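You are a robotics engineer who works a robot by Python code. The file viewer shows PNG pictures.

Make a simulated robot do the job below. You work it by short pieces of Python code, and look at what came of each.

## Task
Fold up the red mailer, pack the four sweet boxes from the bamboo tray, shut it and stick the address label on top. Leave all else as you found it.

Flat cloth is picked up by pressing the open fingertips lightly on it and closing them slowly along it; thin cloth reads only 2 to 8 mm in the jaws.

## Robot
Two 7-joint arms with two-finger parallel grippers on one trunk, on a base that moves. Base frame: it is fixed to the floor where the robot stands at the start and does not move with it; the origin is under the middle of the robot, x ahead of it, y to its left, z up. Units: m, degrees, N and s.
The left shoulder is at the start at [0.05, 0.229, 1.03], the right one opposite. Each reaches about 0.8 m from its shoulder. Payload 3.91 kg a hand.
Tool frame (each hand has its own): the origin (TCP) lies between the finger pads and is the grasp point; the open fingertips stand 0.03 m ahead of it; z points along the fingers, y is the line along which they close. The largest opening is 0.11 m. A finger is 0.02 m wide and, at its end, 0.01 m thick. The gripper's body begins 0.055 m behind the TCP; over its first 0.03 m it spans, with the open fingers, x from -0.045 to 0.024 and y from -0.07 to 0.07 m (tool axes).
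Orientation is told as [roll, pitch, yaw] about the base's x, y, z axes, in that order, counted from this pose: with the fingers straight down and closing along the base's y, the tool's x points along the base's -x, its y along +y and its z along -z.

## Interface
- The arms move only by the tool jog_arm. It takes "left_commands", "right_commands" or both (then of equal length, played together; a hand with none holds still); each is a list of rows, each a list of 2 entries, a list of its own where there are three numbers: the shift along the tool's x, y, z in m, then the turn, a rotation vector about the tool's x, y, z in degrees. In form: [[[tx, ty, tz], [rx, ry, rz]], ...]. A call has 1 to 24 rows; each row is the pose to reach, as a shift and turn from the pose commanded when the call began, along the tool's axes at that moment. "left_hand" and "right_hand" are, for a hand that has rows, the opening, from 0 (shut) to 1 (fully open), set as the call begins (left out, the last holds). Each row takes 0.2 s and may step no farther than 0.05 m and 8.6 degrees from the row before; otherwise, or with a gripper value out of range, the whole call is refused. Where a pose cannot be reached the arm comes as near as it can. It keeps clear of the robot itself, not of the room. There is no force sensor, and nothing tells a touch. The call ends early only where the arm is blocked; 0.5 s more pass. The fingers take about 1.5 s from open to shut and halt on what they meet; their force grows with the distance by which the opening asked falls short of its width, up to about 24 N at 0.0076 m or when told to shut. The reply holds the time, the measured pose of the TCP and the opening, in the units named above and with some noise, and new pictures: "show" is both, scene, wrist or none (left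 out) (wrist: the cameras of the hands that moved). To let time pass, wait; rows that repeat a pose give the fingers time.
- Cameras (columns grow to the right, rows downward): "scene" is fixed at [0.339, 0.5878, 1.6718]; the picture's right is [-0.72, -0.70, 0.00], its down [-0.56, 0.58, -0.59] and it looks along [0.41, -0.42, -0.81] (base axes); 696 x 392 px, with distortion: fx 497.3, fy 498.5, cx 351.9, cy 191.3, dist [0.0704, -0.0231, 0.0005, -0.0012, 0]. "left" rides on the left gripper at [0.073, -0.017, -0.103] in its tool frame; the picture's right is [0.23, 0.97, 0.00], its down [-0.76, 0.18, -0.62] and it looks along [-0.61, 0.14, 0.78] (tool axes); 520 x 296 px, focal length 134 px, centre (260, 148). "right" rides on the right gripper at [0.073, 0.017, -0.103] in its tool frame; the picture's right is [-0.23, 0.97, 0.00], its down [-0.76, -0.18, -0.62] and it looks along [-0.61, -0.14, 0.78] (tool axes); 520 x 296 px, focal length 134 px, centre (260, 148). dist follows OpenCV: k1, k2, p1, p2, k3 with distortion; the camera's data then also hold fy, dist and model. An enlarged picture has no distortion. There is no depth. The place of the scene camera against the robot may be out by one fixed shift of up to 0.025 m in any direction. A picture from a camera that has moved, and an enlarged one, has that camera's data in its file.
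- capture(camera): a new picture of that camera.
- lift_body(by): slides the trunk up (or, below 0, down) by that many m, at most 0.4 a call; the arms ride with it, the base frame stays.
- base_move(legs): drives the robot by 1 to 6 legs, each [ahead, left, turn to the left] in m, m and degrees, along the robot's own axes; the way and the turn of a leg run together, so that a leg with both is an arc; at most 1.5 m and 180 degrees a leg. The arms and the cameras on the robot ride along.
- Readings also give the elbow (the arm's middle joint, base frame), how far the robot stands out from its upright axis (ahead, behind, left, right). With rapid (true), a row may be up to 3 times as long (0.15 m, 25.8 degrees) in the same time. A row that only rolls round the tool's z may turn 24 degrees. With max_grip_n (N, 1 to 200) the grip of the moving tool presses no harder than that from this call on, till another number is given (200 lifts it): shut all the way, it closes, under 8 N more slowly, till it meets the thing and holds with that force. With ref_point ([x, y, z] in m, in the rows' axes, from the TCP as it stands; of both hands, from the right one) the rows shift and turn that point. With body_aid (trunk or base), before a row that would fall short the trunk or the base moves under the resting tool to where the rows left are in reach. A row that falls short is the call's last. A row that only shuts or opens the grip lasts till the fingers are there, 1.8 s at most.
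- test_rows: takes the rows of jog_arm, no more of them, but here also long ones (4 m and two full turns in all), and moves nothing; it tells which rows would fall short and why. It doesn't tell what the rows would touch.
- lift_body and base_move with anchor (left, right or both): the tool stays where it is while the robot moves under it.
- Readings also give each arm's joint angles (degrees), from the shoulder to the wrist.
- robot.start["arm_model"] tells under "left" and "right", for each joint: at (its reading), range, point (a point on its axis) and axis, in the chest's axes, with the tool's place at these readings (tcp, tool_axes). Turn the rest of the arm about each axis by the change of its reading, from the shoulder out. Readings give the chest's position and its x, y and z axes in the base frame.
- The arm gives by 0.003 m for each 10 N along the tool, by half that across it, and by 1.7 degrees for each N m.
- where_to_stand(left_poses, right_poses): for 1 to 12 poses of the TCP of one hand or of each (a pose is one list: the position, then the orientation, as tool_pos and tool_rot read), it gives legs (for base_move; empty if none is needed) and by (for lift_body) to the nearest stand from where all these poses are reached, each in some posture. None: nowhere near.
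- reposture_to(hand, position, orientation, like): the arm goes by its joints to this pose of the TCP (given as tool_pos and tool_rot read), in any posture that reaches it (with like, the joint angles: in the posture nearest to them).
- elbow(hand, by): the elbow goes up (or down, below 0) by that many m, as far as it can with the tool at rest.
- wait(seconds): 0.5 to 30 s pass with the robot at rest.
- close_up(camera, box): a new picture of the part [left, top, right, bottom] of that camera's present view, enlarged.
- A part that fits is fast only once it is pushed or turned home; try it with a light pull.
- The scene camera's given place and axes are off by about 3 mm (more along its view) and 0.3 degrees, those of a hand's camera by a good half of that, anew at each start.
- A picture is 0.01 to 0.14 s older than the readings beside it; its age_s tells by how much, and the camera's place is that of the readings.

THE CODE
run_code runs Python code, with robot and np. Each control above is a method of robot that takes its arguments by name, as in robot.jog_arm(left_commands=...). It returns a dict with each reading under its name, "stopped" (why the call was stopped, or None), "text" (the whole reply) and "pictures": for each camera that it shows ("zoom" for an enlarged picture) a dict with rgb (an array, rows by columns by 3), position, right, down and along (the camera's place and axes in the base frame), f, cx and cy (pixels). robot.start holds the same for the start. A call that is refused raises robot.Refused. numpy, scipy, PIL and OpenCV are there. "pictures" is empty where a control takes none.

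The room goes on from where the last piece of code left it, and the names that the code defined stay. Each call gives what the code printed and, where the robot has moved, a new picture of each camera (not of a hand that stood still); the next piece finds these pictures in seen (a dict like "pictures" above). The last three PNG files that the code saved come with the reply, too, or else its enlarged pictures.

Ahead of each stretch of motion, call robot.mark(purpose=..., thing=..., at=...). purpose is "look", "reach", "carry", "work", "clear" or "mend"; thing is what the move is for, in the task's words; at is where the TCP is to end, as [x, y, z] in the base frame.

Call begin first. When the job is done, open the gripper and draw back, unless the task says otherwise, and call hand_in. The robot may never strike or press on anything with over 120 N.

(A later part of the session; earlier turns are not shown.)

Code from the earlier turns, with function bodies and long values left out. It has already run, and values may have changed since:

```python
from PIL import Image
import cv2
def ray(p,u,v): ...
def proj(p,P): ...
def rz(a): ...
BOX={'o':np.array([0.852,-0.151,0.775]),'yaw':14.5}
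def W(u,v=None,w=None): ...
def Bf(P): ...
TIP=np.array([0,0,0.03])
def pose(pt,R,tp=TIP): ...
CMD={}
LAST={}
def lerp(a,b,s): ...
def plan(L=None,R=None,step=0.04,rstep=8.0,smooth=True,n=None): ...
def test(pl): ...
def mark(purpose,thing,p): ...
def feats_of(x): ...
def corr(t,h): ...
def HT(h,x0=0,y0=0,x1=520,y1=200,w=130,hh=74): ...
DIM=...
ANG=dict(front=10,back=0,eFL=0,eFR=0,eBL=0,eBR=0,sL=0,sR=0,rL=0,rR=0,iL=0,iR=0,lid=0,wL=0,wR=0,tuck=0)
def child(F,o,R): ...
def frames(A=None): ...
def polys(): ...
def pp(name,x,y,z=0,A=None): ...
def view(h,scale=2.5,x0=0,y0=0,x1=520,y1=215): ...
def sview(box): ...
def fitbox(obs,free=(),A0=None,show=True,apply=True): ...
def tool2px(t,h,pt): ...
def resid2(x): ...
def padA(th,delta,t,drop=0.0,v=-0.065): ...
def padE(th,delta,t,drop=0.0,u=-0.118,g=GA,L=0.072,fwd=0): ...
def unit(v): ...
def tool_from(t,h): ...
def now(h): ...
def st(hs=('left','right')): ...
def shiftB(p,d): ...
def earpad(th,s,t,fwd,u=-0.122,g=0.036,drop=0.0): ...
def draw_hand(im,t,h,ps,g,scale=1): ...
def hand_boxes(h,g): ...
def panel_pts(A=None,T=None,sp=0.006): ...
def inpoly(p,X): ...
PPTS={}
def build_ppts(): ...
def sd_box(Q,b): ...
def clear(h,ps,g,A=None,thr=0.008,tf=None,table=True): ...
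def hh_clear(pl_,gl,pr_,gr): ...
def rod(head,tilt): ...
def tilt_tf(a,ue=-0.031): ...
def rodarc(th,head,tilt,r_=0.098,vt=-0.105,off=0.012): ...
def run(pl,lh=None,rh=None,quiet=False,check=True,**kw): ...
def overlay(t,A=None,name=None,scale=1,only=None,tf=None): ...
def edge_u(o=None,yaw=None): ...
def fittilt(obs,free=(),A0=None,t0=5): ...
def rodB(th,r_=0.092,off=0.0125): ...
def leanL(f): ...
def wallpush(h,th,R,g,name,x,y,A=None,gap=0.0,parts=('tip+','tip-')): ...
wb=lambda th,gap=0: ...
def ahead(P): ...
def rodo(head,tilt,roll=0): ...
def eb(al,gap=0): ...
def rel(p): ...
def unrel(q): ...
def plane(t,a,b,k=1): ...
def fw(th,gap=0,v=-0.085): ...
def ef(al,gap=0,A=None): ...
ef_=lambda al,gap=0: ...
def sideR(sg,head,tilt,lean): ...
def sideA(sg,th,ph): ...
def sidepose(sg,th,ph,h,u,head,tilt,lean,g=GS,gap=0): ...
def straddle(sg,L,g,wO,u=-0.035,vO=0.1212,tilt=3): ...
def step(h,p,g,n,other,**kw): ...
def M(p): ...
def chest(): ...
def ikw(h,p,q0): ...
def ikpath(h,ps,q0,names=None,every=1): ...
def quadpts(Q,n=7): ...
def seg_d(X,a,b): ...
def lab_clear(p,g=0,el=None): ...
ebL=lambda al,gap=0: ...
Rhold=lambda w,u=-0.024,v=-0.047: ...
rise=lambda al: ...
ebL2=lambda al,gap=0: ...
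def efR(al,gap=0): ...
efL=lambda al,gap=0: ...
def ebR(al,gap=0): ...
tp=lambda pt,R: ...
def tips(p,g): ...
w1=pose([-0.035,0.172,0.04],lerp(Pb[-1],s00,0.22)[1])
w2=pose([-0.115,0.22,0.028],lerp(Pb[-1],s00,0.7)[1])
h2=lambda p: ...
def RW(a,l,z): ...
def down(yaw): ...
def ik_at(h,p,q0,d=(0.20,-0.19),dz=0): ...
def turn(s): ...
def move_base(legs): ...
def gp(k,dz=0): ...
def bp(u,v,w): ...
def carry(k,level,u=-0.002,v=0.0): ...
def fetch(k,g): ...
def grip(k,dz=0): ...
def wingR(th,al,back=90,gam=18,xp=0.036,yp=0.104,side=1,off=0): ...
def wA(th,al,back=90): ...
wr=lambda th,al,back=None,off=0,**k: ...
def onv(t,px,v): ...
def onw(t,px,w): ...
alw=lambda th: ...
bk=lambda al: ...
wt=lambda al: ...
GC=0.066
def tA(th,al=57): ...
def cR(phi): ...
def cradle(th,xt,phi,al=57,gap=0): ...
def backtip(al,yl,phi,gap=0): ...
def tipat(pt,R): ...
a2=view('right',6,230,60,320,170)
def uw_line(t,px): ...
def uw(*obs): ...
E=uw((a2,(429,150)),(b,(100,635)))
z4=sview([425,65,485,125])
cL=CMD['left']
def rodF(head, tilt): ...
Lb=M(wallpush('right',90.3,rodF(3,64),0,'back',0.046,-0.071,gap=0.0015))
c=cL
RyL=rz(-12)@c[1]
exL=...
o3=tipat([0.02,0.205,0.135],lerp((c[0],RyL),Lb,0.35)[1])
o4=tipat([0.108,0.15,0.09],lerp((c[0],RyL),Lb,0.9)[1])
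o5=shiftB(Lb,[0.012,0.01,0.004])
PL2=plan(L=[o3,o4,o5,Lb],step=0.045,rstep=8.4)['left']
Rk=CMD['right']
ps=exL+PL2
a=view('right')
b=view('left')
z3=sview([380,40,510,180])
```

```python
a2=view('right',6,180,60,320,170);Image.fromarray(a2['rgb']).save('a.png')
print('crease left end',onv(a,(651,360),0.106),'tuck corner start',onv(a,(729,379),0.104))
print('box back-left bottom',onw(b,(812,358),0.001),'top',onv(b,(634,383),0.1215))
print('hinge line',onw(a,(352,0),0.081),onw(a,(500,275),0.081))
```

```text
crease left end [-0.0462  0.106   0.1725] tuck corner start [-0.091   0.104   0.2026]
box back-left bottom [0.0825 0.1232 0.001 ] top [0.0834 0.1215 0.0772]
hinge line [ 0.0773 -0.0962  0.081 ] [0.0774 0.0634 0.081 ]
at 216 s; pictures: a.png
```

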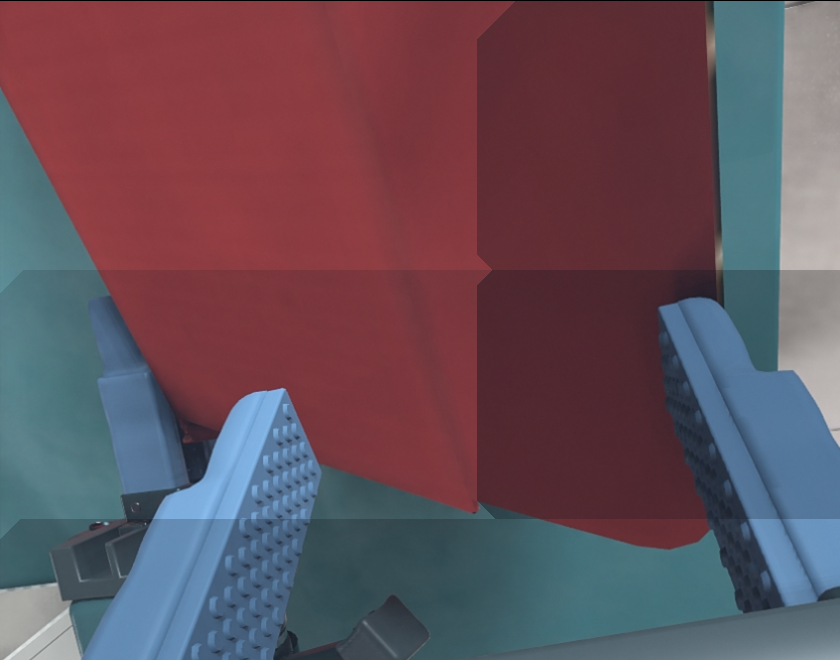

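```python
BOX['o']=W(0.001,0,0);VP=0.059
CT=[(8,0.060,4,55),(19,0.058,6,55.5),(30,0.055,8,56),(41,0.052,10,56),(52,0.050,12,56),(64,0.048,14.5,56),(77,0.047,17,56),(89,0.046,18,56),(99,0.046,17,56.5),(107,0.046,15.5,57)]
PC=[cradle(*c) for c in CT]
for c,p in zip(CT,PC): print(c[0],tips(p,GC),[x for x in clear('right',p,GC,tA(c[0],c[3]),thr=0.012) if x[1]!='tip+'])
mark('work','mailer tuck flap',PC[-1])
run({'right':PC[:5],'left':[Lb]*5})
st()
A=tA(52,56)
a=view('right');overlay(a,A,'a.png',only=['wL','lid','tuck','rL','front'])
z3=sview([380,40,510,180]);overlay(z3,A,'c.png',only=['wL','lid','tuck','rL','front'],scale=2);
```

```text
8 [[-0.099, 0.059, 0.197], [-0.023, 0.059, 0.202]] []
19 [[-0.103, 0.059, 0.184], [-0.028, 0.059, 0.192]] []
30 [[-0.104, 0.059, 0.17], [-0.028, 0.059, 0.181]] []
41 [[-0.101, 0.059, 0.159], [-0.026, 0.059, 0.172]] []
52 [[-0.097, 0.059, 0.15], [-0.023, 0.059, 0.166]] [('lid', 'tip-', 11.7)]
64 [[-0.092, 0.059, 0.142], [-0.018, 0.059, 0.161]] [('lid', 'tip-', 10.3)]
77 [[-0.086, 0.059, 0.135], [-0.013, 0.059, 0.157]] [('lid', 'tip-', 9.1)]
89 [[-0.079, 0.059, 0.129], [-0.006, 0.059, 0.152]] [('lid', 'tip-', 9.3)]
99 [[-0.073, 0.059, 0.123], [-0.0, 0.059, 0.145]] [('lid', 'tip-', 7.7), ('tuck', 'fing+', 12.0)]
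107 [[-0.068, 0.059, 0.119], [0.005, 0.059, 0.14]] [('lid', 'tip-', 6.7), ('tuck', 'fing+', 9.6)]
t 216.9
right tip [-0.0583  0.0581  0.1587] err(mm) [ 1.6 -0.9  0.6] rot err 0.1 gap 0.0664 q [118, 1, -115, 96, 106, -65, -3]
left tip [0.0916 0.0719 0.0457] err(mm) [ 3.3  0.9 -1.8] rot err 0.4 gap 0.0164 q [52, 19, -40, 46, 105, -80, 0]
left settled tip [0.091  0.073  0.0441] err(mm) [ 2.9  2.  -3.4] rot [ 0.  -0.2 -0.3]
right settled tip [-0.0599  0.0597  0.1591] err(mm) [-0.   0.8  0.9] rot [-0.2  0.2  0.1]
at 217 s; pictures: scene, right, a.png, c.png
```

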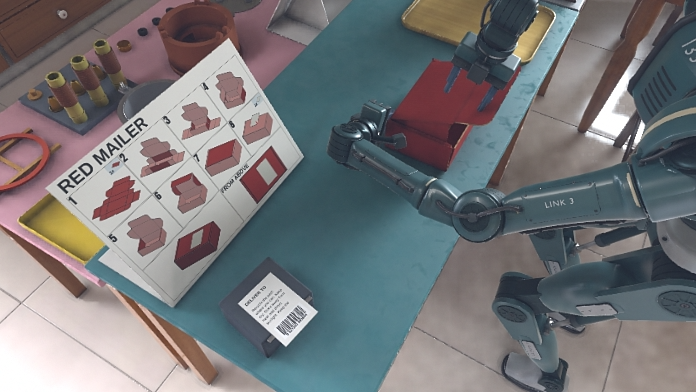

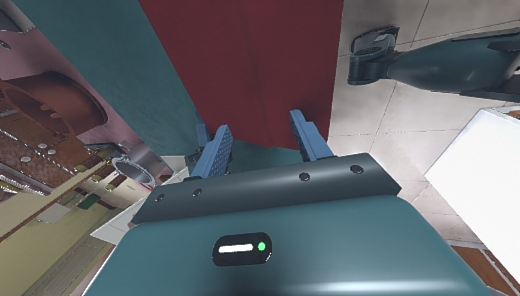

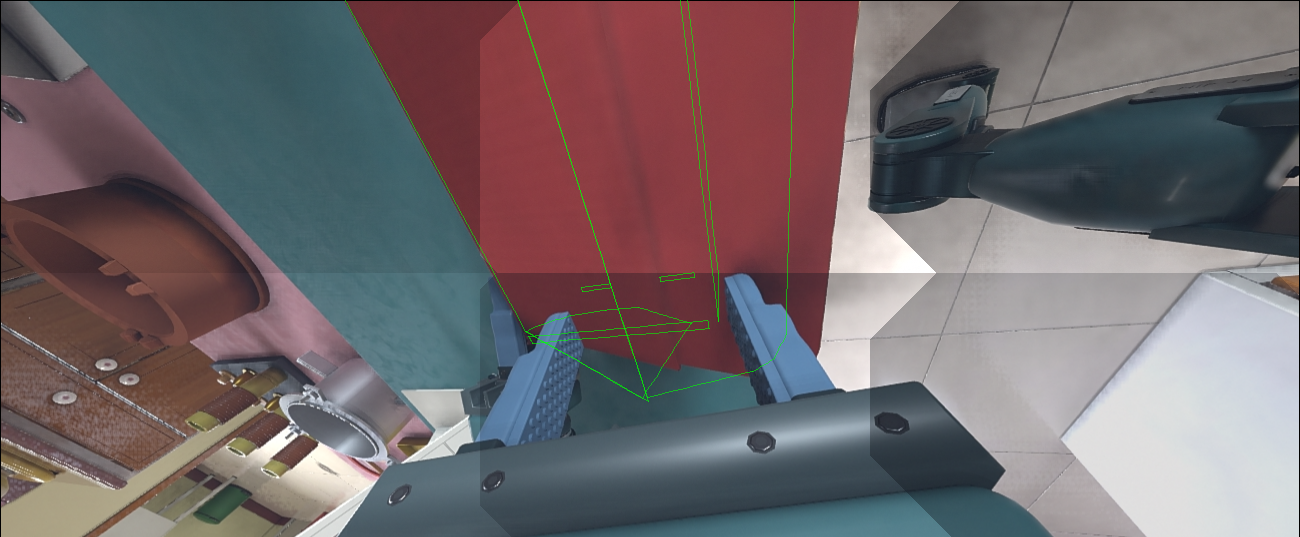

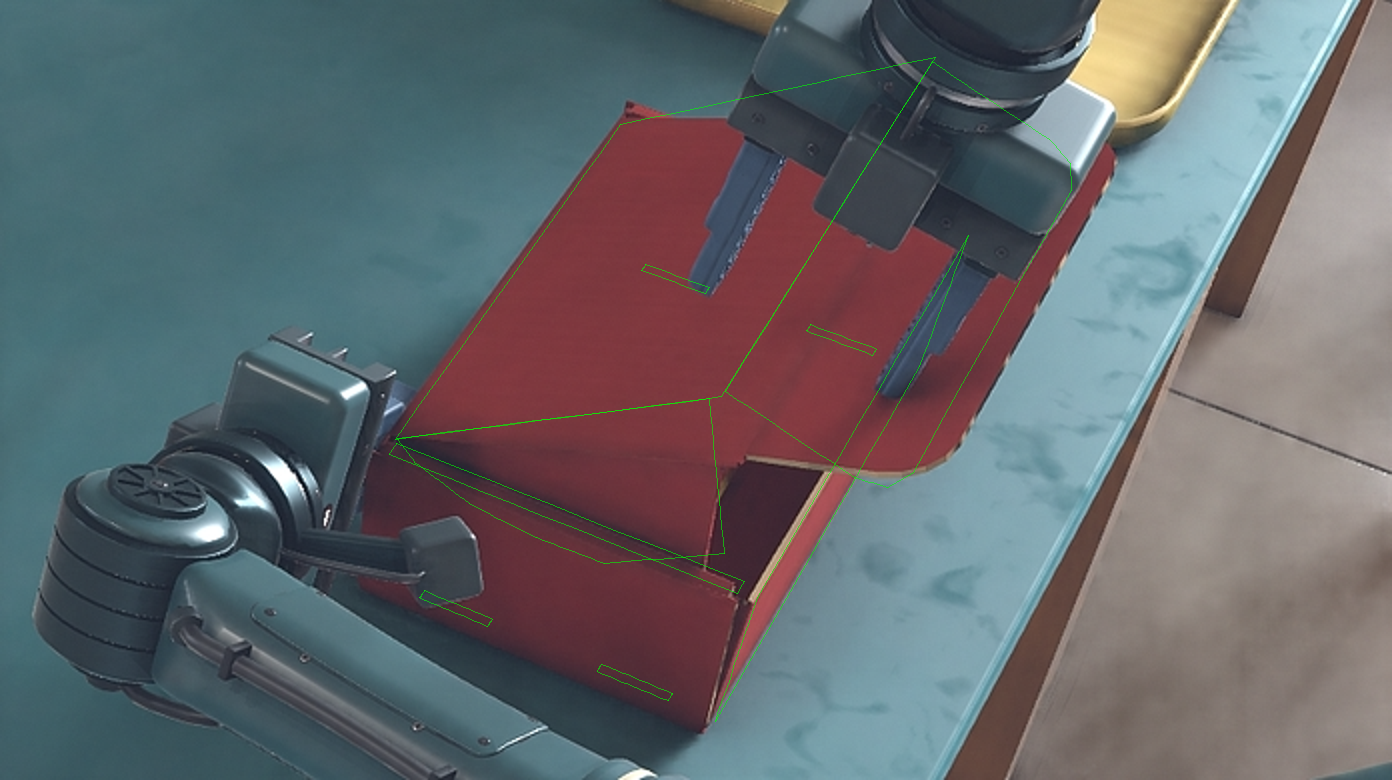

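```python
print('crease left end',onv(a,(680,367),0.106))
z4=sview([435,85,500,135]);Image.fromarray(z4['rgb']).save('c.png')
from scipy.optimize import least_squares
def resid(x):
    A=tA(x[1],x[0]);out=[]
    q=W(pp('tuck',0,0.106,-0.001,A));out+=list(proj(a,q)-np.array([680,367]))
    for px in [(858,2),(819,352)]:
        o,d=uw_line(a,px);e=pp('tuck',DIM['tuck'],0,0,A)[[0,2]]-o;out.append((e[0]*d[1]-e[1]*d[0])*2000)
    P,R=now_r;tipc=Bf(P+R@np.array([0,GC/2+0.008,0.03]));F=frames(A)['tuck'];out.append(((tipc-F[0])@F[1][:,2]+0.0012)*1000)
    return out
now_r=now('right');s=least_squares(resid,[68,10]);print(s.x,np.round(s.fun,1))
A=tA(s.x[1],s.x[0]);overlay(z4,A,'b.png',only=['wL','lid','tuck','rL','front'],scale=2);overlay(a,A,'a.png',only=['wL','lid','tuck','rL','front']);AL1,TH1=s.x
```

```text
crease left end [-0.0632  0.106   0.1403]
[67.0449  5.9164] [-1.1 -0.7  0.3  1.9  0.7]
at 217 s; pictures: c.png, b.png, a.png
```

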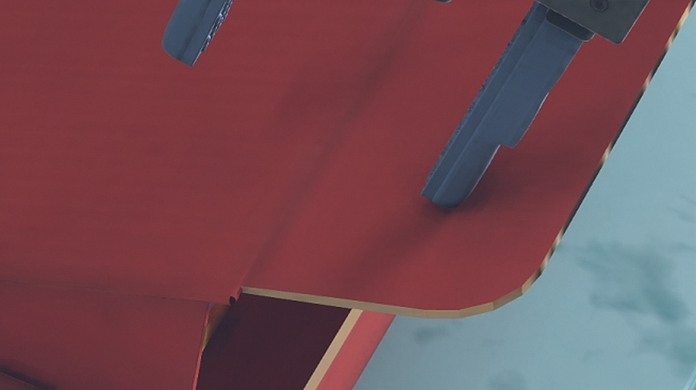

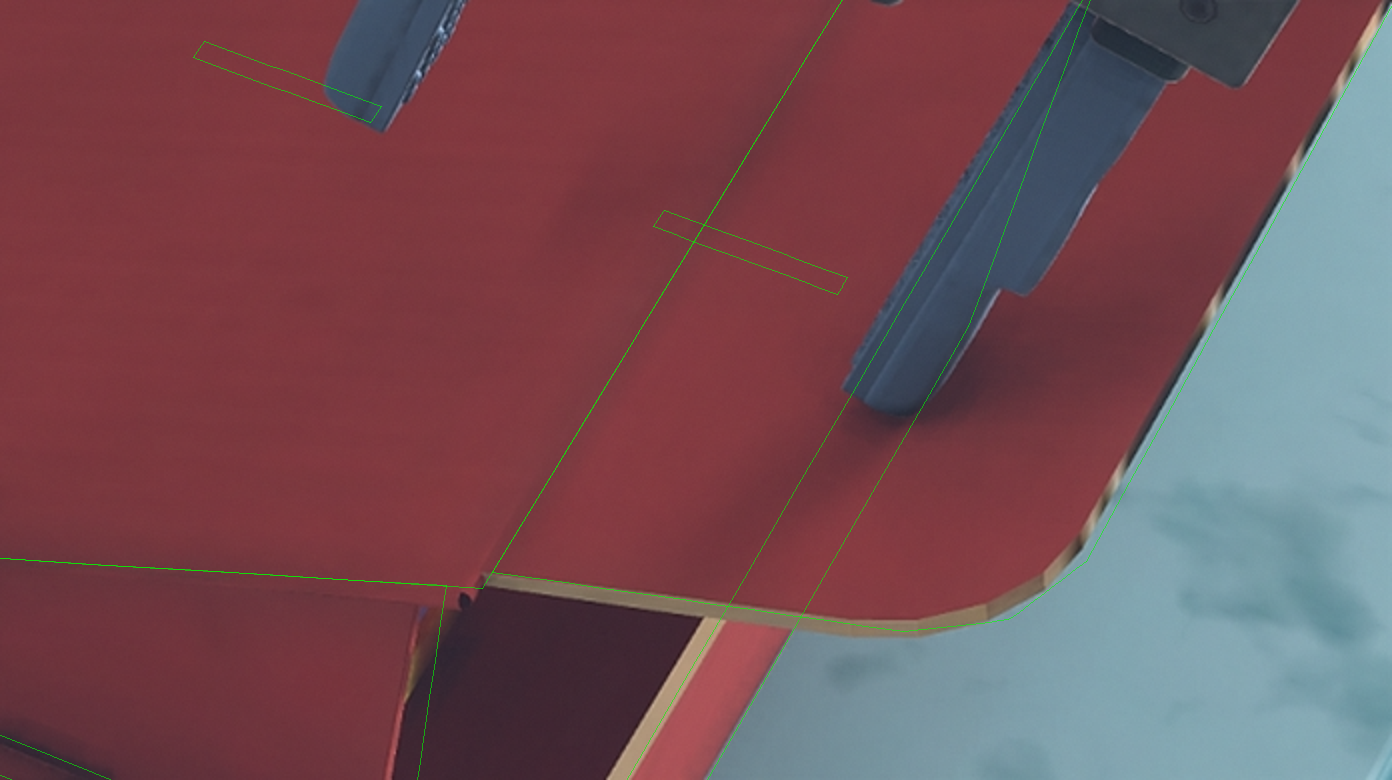

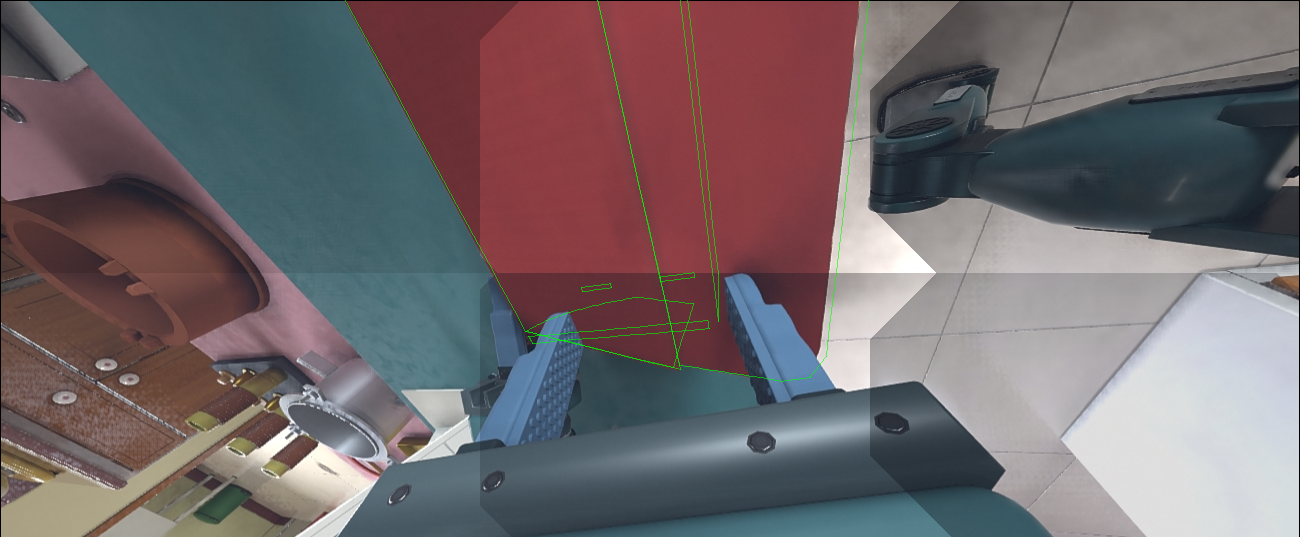

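```python
_polys=polys
def polys():
    P=_polys();P['tuck']=[(0,-0.106),(0.054,-0.106),(0.066,-0.101),(0.0715,-0.088),(0.0715,0.088),(0.066,0.101),(0.054,0.106),(0,0.106)]
    wing=[(0,0.001),(0.012,0.003),(0.035,0.018),(0.055,0.041),(0.0705,0.066),(0.0705,0.119),(0,0.1435)]
    P['wL']=[(x,-y) for x,y in wing];P['wR']=wing;return P
from matplotlib.path import Path as _P
def _pts(poly,d=0.003):
    poly=np.array(poly,float);E=np.concatenate([np.linspace(p,q,max(2,int(np.linalg.norm(q-p)/0.0015))) for p,q in zip(poly,np.roll(poly,-1,0))])
    lo,hi=poly.min(0),poly.max(0);G=np.array([(x,y) for x in np.arange(lo[0],hi[0],d) for y in np.arange(lo[1],hi[1],d)])
    G=G[[cv2.pointPolygonTest((poly*1000).astype(np.float32),(float(x*1000),float(y*1000)),False)>0 for x,y in G]]
    X=np.r_[E,G];return np.c_[X,np.zeros(len(X))]
for k in ('tuck','wL','wR','lid'): PPTS[k]=_pts(polys()[k])
def tuckL(th,al,xt=0.043,vt=0.090,dn=0):
    F=frames(tA(th,al))['tuck'];X=F[1][:,0];z=np.array([0,-1.,0]);R=rz(BOX['yaw'])@np.stack([X,np.cross(z,X),z],1)
    return pose(F[0]+xt*X+np.array([0,vt,0])+dn*F[1][:,2],R)
for th,al in [(6,67),(6,55),(50,54),(80,54),(90,54),(95,54),(100,54),(104,54)]:
    print(th,al,[c for c in clear('left',tuckL(th,al),0.0025,tA(th,al),thr=0.012) if c[0]!='tuck'])
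ANG.update(tA(TH1,AL1))
T0_=tuckL(TH1,AL1);Tpre=tuckL(TH1,AL1,vt=0.125)
c=CMD['left']
w1=shiftB(c,[0.012,0.075,0.04]);w2=shiftB(lerp(c,Tpre,0.6),[0,0.065,0.02]);w3=tuckL(TH1,AL1,vt=0.15)
PLt=plan(L=[w1,w2,w3,Tpre],step=0.045)['left']
for i,p in enumerate(PLt): print(i,Bf(p[0]+p[1]@TIP).round(3),clear('left',p,0.022,thr=0.008),hh_clear(p,0.022,CMD['right'],GC)[0])
roll=[tuckL(t,54) for t in range(6,101,8)]
test({'left':PLt});ikpath('left',PLt+roll,LAST['r']['left_joint angles'],every=3);
```

```text
Traceback (most recent call last):
  File "code161", line 6, in <module>
    from matplotlib.path import Path as _P
ModuleNotFoundError: No module named 'matplotlib'
at 217 s; pictures: none, as the robot has not moved
```

```python
def _pts(poly,d=0.003):
    poly=np.array(poly,float);E=np.concatenate([np.linspace(p,q,max(2,int(np.linalg.norm(q-p)/0.0015))) for p,q in zip(poly,np.roll(poly,-1,0))])
    lo,hi=poly.min(0),poly.max(0);G=np.array([(x,y) for x in np.arange(lo[0],hi[0],d) for y in np.arange(lo[1],hi[1],d)])
    G=G[[cv2.pointPolygonTest((poly*1000).astype(np.float32),(float(x*1000),float(y*1000)),False)>0 for x,y in G]]
    X=np.r_[E,G];return np.c_[X,np.zeros(len(X))]
for k in ('tuck','wL','wR','lid'): PPTS[k]=_pts(polys()[k])
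def tuckL(th,al,xt=0.043,vt=0.090,dn=0):
    F=frames(tA(th,al))['tuck'];X=F[1][:,0];z=np.array([0,-1.,0]);R=rz(BOX['yaw'])@np.stack([X,np.cross(z,X),z],1)
    return pose(F[0]+xt*X+np.array([0,vt,0])+dn*F[1][:,2],R)
for th,al in [(6,67),(6,55),(50,54),(80,54),(90,54),(95,54),(100,54),(104,54)]:
    print(th,al,[c for c in clear('left',tuckL(th,al),0.0025,tA(th,al),thr=0.012) if c[0]!='tuck'])
ANG.update(tA(TH1,AL1))
T0_=tuckL(TH1,AL1);Tpre=tuckL(TH1,AL1,vt=0.125)
c=CMD['left']
w1=shiftB(c,[0.012,0.075,0.04]);w2=shiftB(lerp(c,Tpre,0.6),[0,0.065,0.02]);w3=tuckL(TH1,AL1,vt=0.15)
PLt=plan(L=[w1,w2,w3,Tpre],step=0.045)['left']
for i,p in enumerate(PLt): print(i,Bf(p[0]+p[1]@TIP).round(3),clear('left',p,0.022,thr=0.008),hh_clear(p,0.022,CMD['right'],GC)[0])
roll=[tuckL(t,54) for t in range(6,101,8)]
test({'left':PLt});ikpath('left',PLt+roll,LAST['r']['left_joint angles'],every=3);
```

```text
6 67 []
6 55 []
50 54 []
80 54 [('wL', 'fing+', 7.7)]
90 54 [('wL', 'tip+', 6.6), ('wL', 'fing+', 1.5)]
95 54 [('wL', 'tip+', 3.7), ('wL', 'fing+', -1.3)]
100 54 [('wL', 'tip+', 1.2), ('wL', 'fing+', -2.7)]
104 54 [('wL', 'tip+', 0.6), ('wL', 'fing+', -2.7), ('wL', 'tip-', 10.6), ('wL', 'fing-', 10.4)]
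0 [0.092 0.094 0.06 ] [('back', 'tip+', 4.8), ('back', 'fing+', 4.5), ('back', 'tip-', 4.1), ('back', 'fing-', 4.0), ('eBL', 'tip+', 5.4), ('eBL', 'fing+', 4.5), ('eBL', 'fing-', 5.6), ('lid', 'tip-', 4.1), ('lid', 'fing-', 4.0), ('wL', 'tip-', 7.4), ('wL', 'fing-', 5.2), ('sL', 'tip+', 4.2), ('sL', 'fing+', 3.2), ('sL', 'fing-', 3.7), ('rL', 'fing-', 6.8), ('iL', 'fing-', 6.8)] 0.1136
1 [0.091 0.13  0.081] [] 0.1302
2 [0.059 0.151 0.1  ] [] 0.1115
3 [0.019 0.159 0.114] [] 0.095
4 [-0.022  0.163  0.127] [] 0.091
5 [-0.063  0.159  0.14 ] [] 0.0911
6 [-0.101  0.143  0.15 ] [] 0.0733
7 [-0.104  0.125  0.151] [] 0.055
8 rows: every row is in reach
0 [52, 21, -39, 47, 106, -82, 1] 0.0 mm 0.0
3 [38, 37, -29, 72, 119, -84, 14] 0.0 mm 0.0
6 [8, 47, -16, 103, 135, -70, 23] 0.0 mm 0.0
9 [17, 43, -23, 107, 131, -62, 36] 0.0 mm 0.0
12 [13, 39, -19, 106, 126, -65, 12] 0.0 mm 0.0
15 [11, 35, -16, 103, 123, -69, -13] 0.0 mm 0.0
18 [12, 30, -14, 99, 119, -74, -37] 0.0 mm 0.0
19 [12, 29, -13, 97, 118, -75, -46] 0.0 mm 0.0
at 217 s; pictures: scene
```

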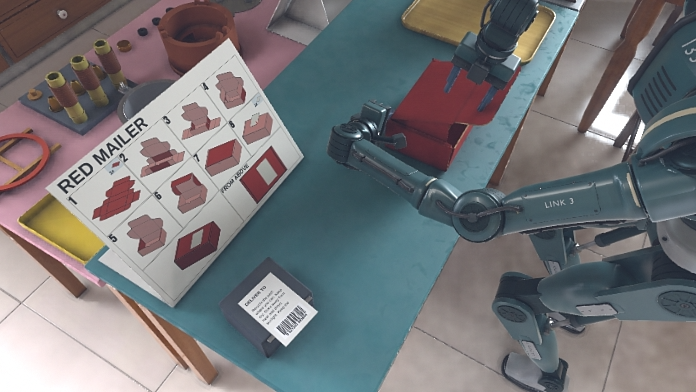

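```python
Rk=CMD['right'];mark('reach','mailer tuck flap',T0_)
PLt=[shiftB(CMD['left'],[0.005,0.018,0.01])]+PLt[1:]
PLt[1]=lerp(PLt[1],PLt[0],0.0)
run({'left':PLt,'right':[Rk]*len(PLt)},lh=0.022)
st()
b=view('left');overlay(b,None,'b.png',only=['lid','tuck','front','wL','rL'])
a=view('right');overlay(a,None,'a.png',only=['lid','tuck'])
```

```text
t 219.0
left tip [-0.1017  0.127   0.1498] err(mm) [ 2.2  2.  -1.4] rot err 0.2 gap 0.0222 q [9, 45, -18, 104, 133, -67, 23]
right tip [-0.0581  0.058   0.1589] err(mm) [ 1.8 -0.9  0.8] rot err 0.2 gap 0.0662 q [118, 1, -115, 96, 105, -64, -3]
left settled tip [-0.1018  0.128   0.1493] err(mm) [ 2.1  3.  -1.9] rot [ 0.1 -0.1  0. ]
right settled tip [-0.0596  0.0596  0.1593] err(mm) [0.2 0.7 1.2] rot [-0.2  0.1  0.1]
at 219 s; pictures: scene, left, b.png, a.png
```

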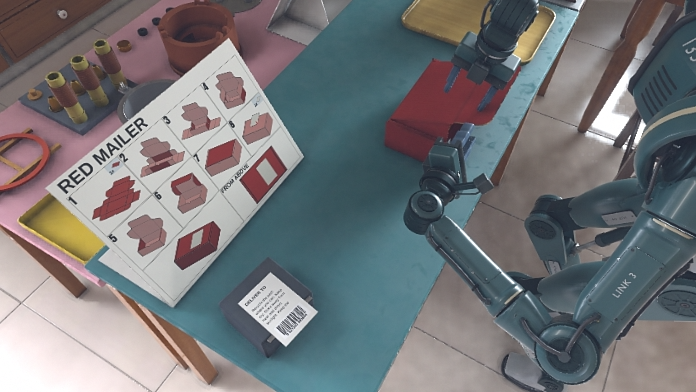

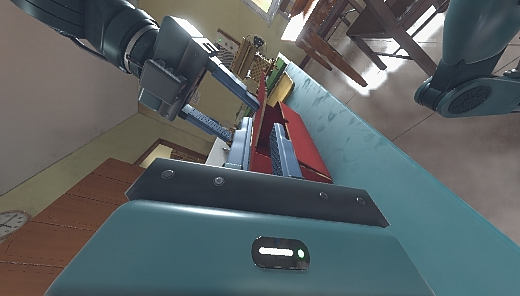

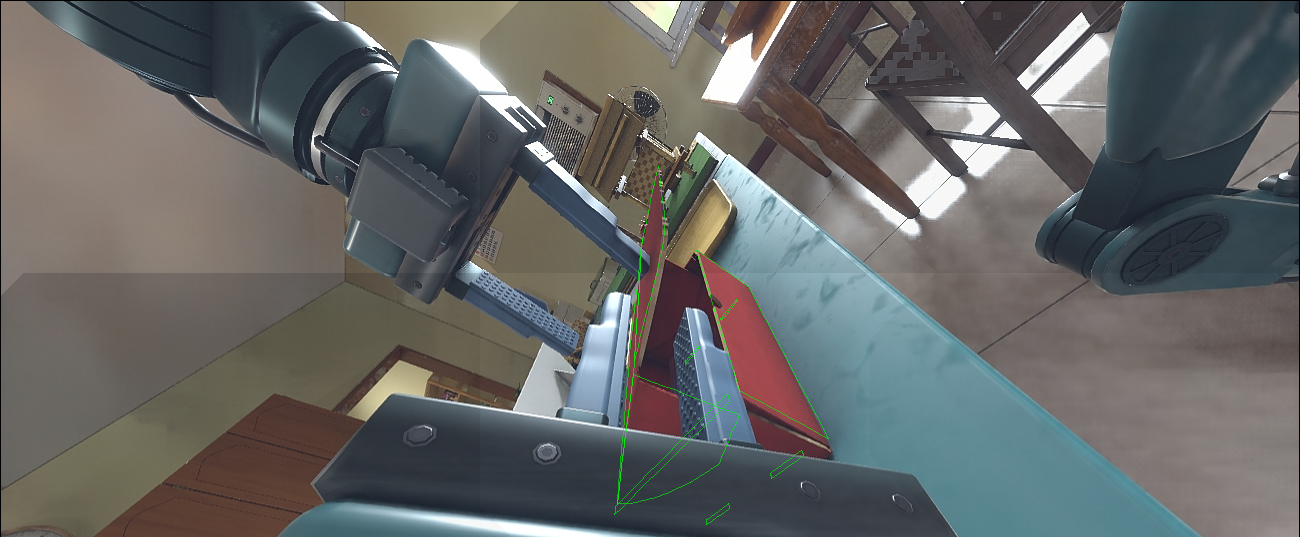

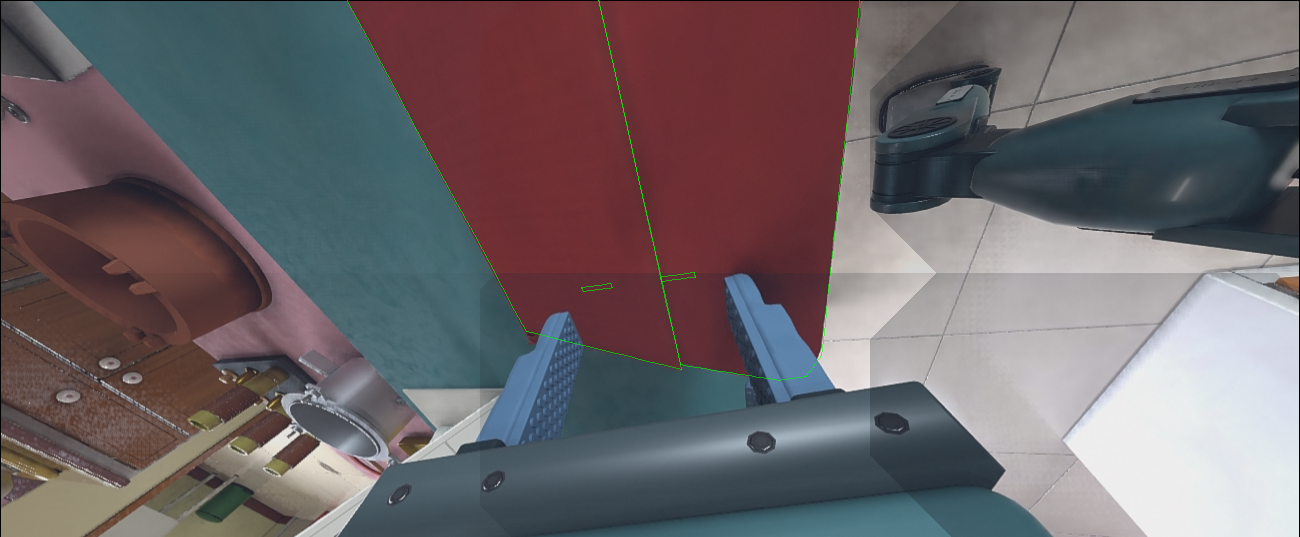

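```python
LO=np.array([-0.0018,-0.002,0.0017])
TL=lambda th,al,**k: shiftB(tuckL(th,al,vt=0.091,**k),LO)
T0_=TL(TH1,AL1)
run({'left':plan(L=[T0_],n=2)['left'],'right':[Rk]*2},quiet=True)
r=run({'left':[T0_],'right':[Rk]},lh=0.0,quiet=True);print('gap',r['left_finger_gap'])
assert 0.001<r['left_finger_gap']<0.005
AL2=55
A=tA(20,AL2)
Rstop=wallpush('right',A['lid'],cR(8),GC,'lid',0.05,0.03,A=A,gap=0.001,parts=('tip+',))
pR=plan(R=[shiftB(Rk,[0.012,-0.005,0.045]),shiftB(Rstop,[-0.03,0,0.075]),Rstop],step=0.04)['right'];n=len(pR)
ss=[0,0.1]+list(np.linspace(0.1,1,n-1)[1:]);pL=[TL(TH1+s*(20-TH1),AL1+s*(AL2-AL1)) for s in ss]
cl=[(i,c) for i,(s,p) in enumerate(zip(ss,pR)) for c in clear('right',p,GC,tA(TH1+s*(20-TH1),AL1+s*(AL2-AL1)),thr=0.005)];print(n,cl)
assert all(i==n-1 for i,c in cl)
mark('work','mailer tuck flap',pL[-1])
run({'left':pL,'right':pR})
st()
b=view('left');overlay(b,A,'b.png',only=['lid','tuck','front','wL','rL'])
z3=sview([380,40,510,180]);overlay(z3,A,'c.png',only=['wL','lid','tuck','rL','front'],scale=2);
```

```text
gap 0.0023
7 [(6, ('lid', 'tip+', 1.0))]
t 222.6
left tip [-0.0884  0.0883  0.1775] err(mm) [ 2.4 -0.7 -1.6] rot err 0.6 gap 0.0021 q [15, 42, -22, 107, 129, -63, 29]
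right tip [0.0772 0.0283 0.122 ] err(mm) [ 1.1 -1.7  3.9] rot err 0.1 gap 0.0662 q [103, -1, -116, 61, 108, -70, -32]
left settled tip [-0.0892  0.0886  0.1772] err(mm) [ 1.7 -0.4 -1.9] rot [ 0.3  0.6 -0.1]
right settled tip [0.0763 0.0291 0.1227] err(mm) [ 0.2 -0.8  4.6] rot [-0.1  0.1  0.2]
at 223 s; pictures: scene, right, left, b.png, c.png
```

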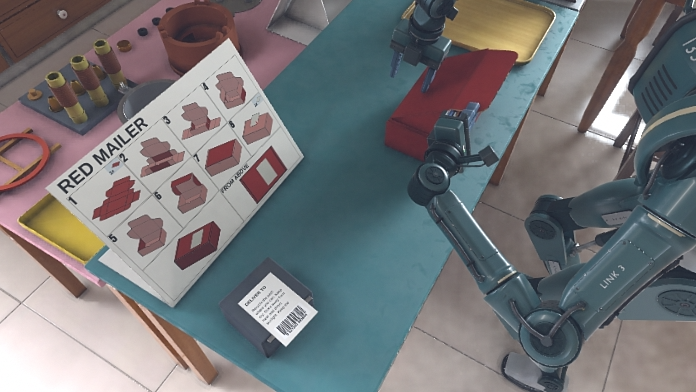

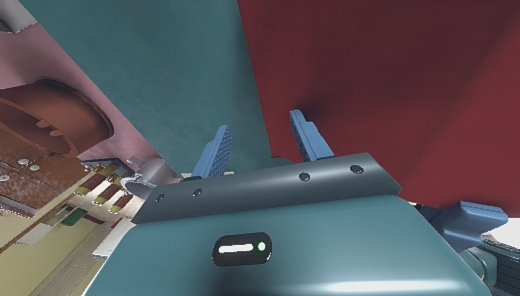

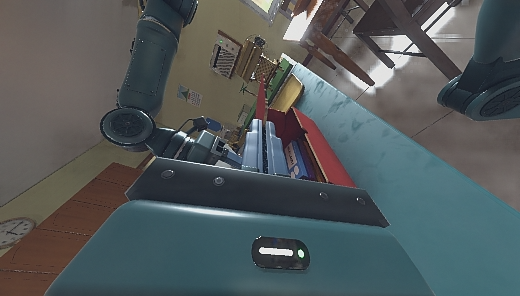

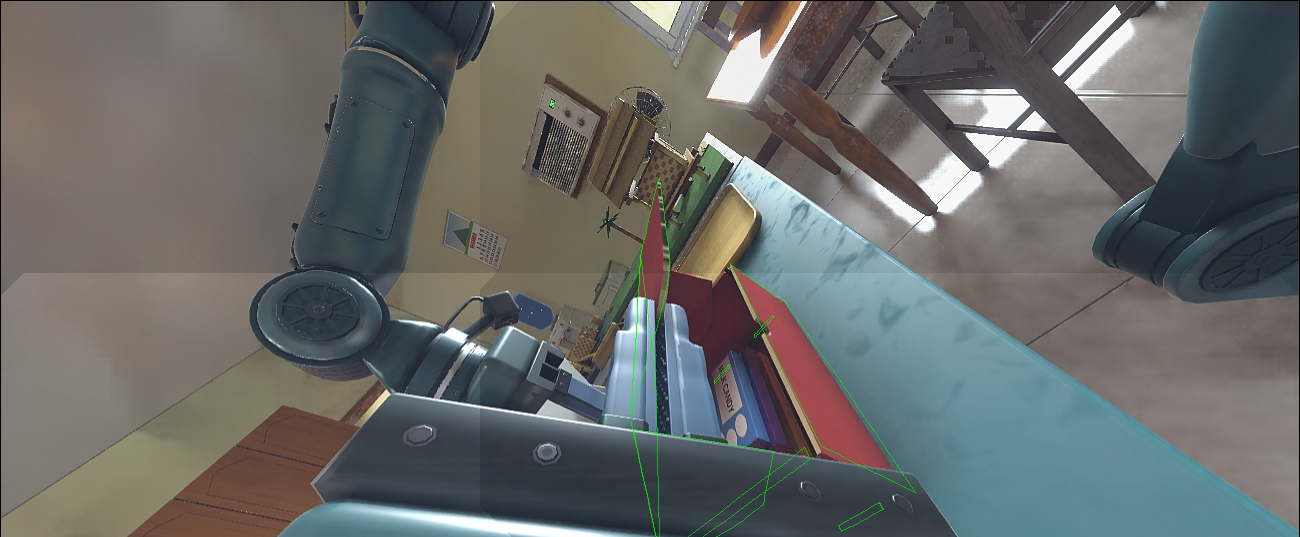

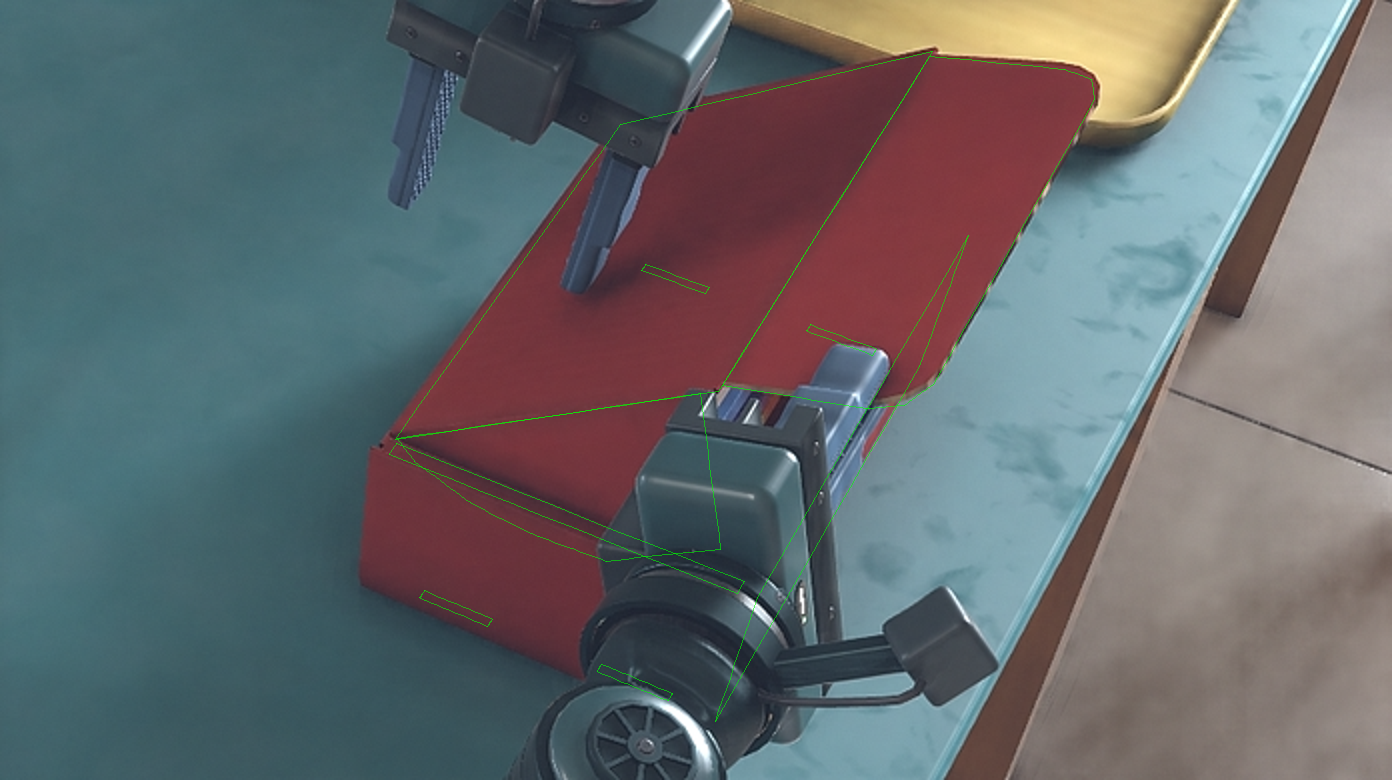

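```python
pL=[TL(t,AL2) for t in (27,35,43,51,59,67,75,83,90)]
run({'left':pL,'right':[Rstop]*len(pL)})
st()
A=tA(88,AL2)
b=view('left');overlay(b,A,'b.png',only=['lid','tuck','front','wL','rL'])
z3=sview([380,40,510,180]);overlay(z3,A,'c.png',only=['wL','lid','tuck','rL','front'],scale=2);
```

```text
t 224.8
left tip [-0.0713  0.0876  0.1304] err(mm) [ 2.7 -1.4 -2.4] rot err 0.7 gap 0.0021 q [12, 29, -13, 97, 118, -75, -42]
right tip [0.0774 0.0283 0.1218] err(mm) [ 1.3 -1.7  3.7] rot err 0.1 gap 0.0662 q [103, -1, -116, 61, 108, -70, -32]
left settled tip [-0.0716  0.0887  0.1295] err(mm) [ 2.4 -0.3 -3.3] rot [ 0.2  0.6 -0.1]
right settled tip [0.0765 0.0291 0.1224] err(mm) [ 0.4 -0.9  4.3] rot [-0.1  0.1  0.1]
at 225 s; pictures: scene, left, b.png, c.png
```

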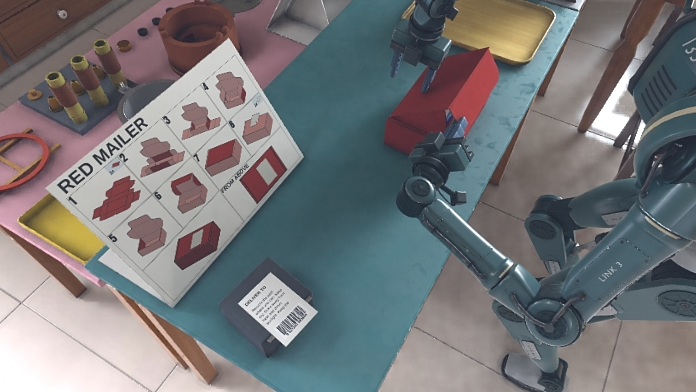

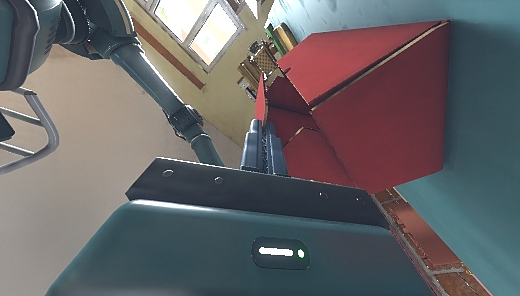

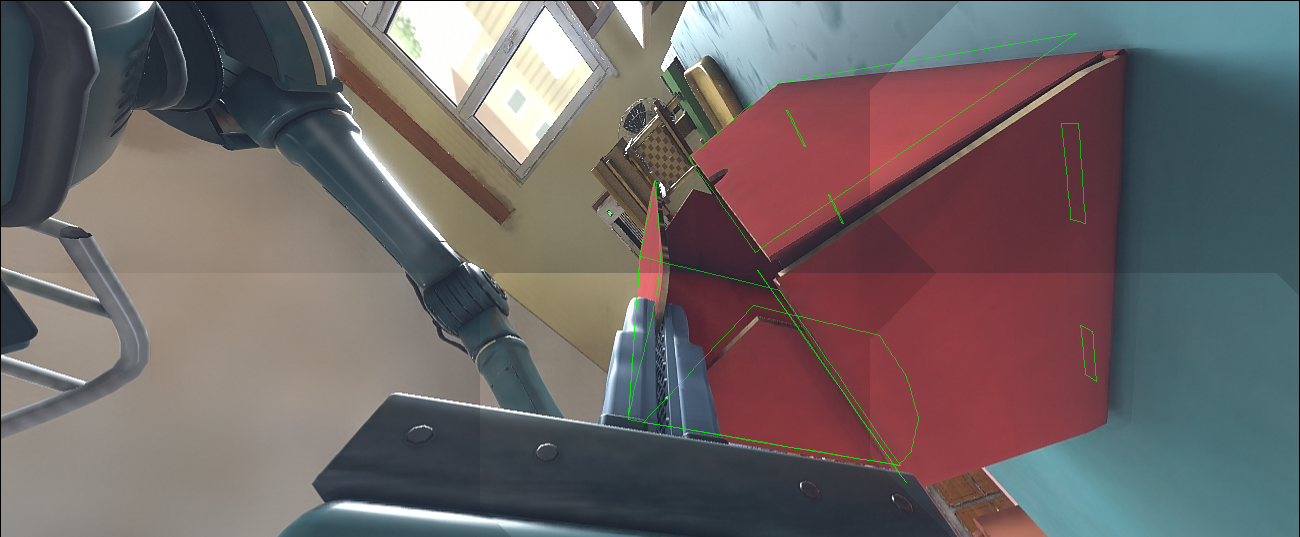

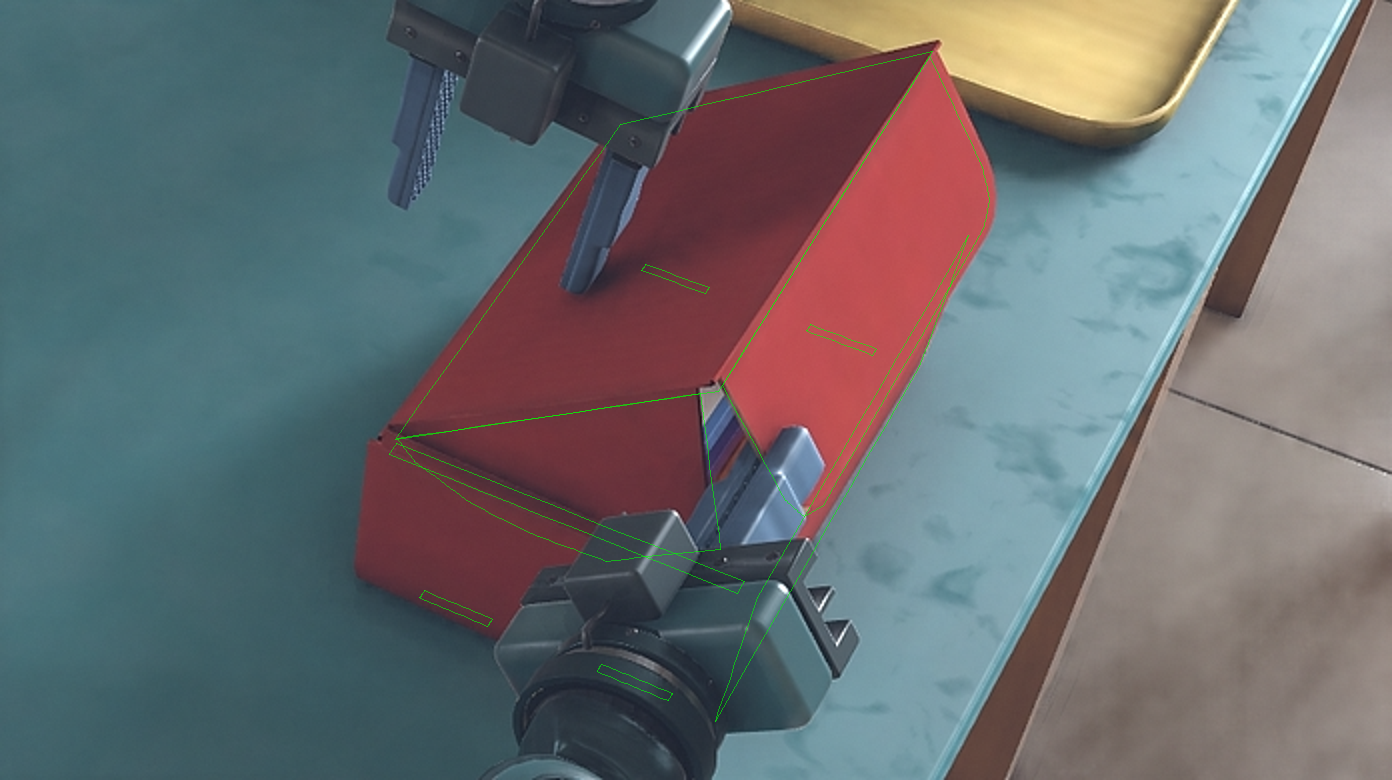

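```python
pL=[TL(t,AL2) for t in (82,74,66,58,52)]
run({'left':pL,'right':[Rstop]*len(pL)},quiet=True)
st()
z3=sview([380,40,510,180]);overlay(z3,tA(52,AL2),'a.png',only=['wL','lid','tuck','rL','front'],scale=2);
p=shiftB(pL[-1],[0,0.0,0])
run({'left':[p],'right':[Rstop]},lh=0.02,quiet=True)
st()
A=tA(50,AL2)
b=view('left');overlay(b,A,'b.png',only=['lid','tuck','front','wL','rL'])
z3=sview([380,40,510,180]);overlay(z3,A,'c.png',only=['wL','lid','tuck','rL','front'],scale=2);
```

```text
left settled tip [-0.0886  0.0875  0.1545] err(mm) [ 1.7 -1.5 -1. ] rot [0.1 0.2 0.1]
right settled tip [0.0763 0.0292 0.1225] err(mm) [ 0.1 -0.8  4.4] rot [-0.1  0.1  0.1]
left settled tip [-0.0886  0.0875  0.1544] err(mm) [ 1.7 -1.5 -1.1] rot [0.1 0.3 0.1]
right settled tip [0.0763 0.0291 0.1225] err(mm) [ 0.2 -0.9  4.4] rot [-0.1  0.1  0.1]
at 227 s; pictures: scene, left, a.png, b.png, c.png
```

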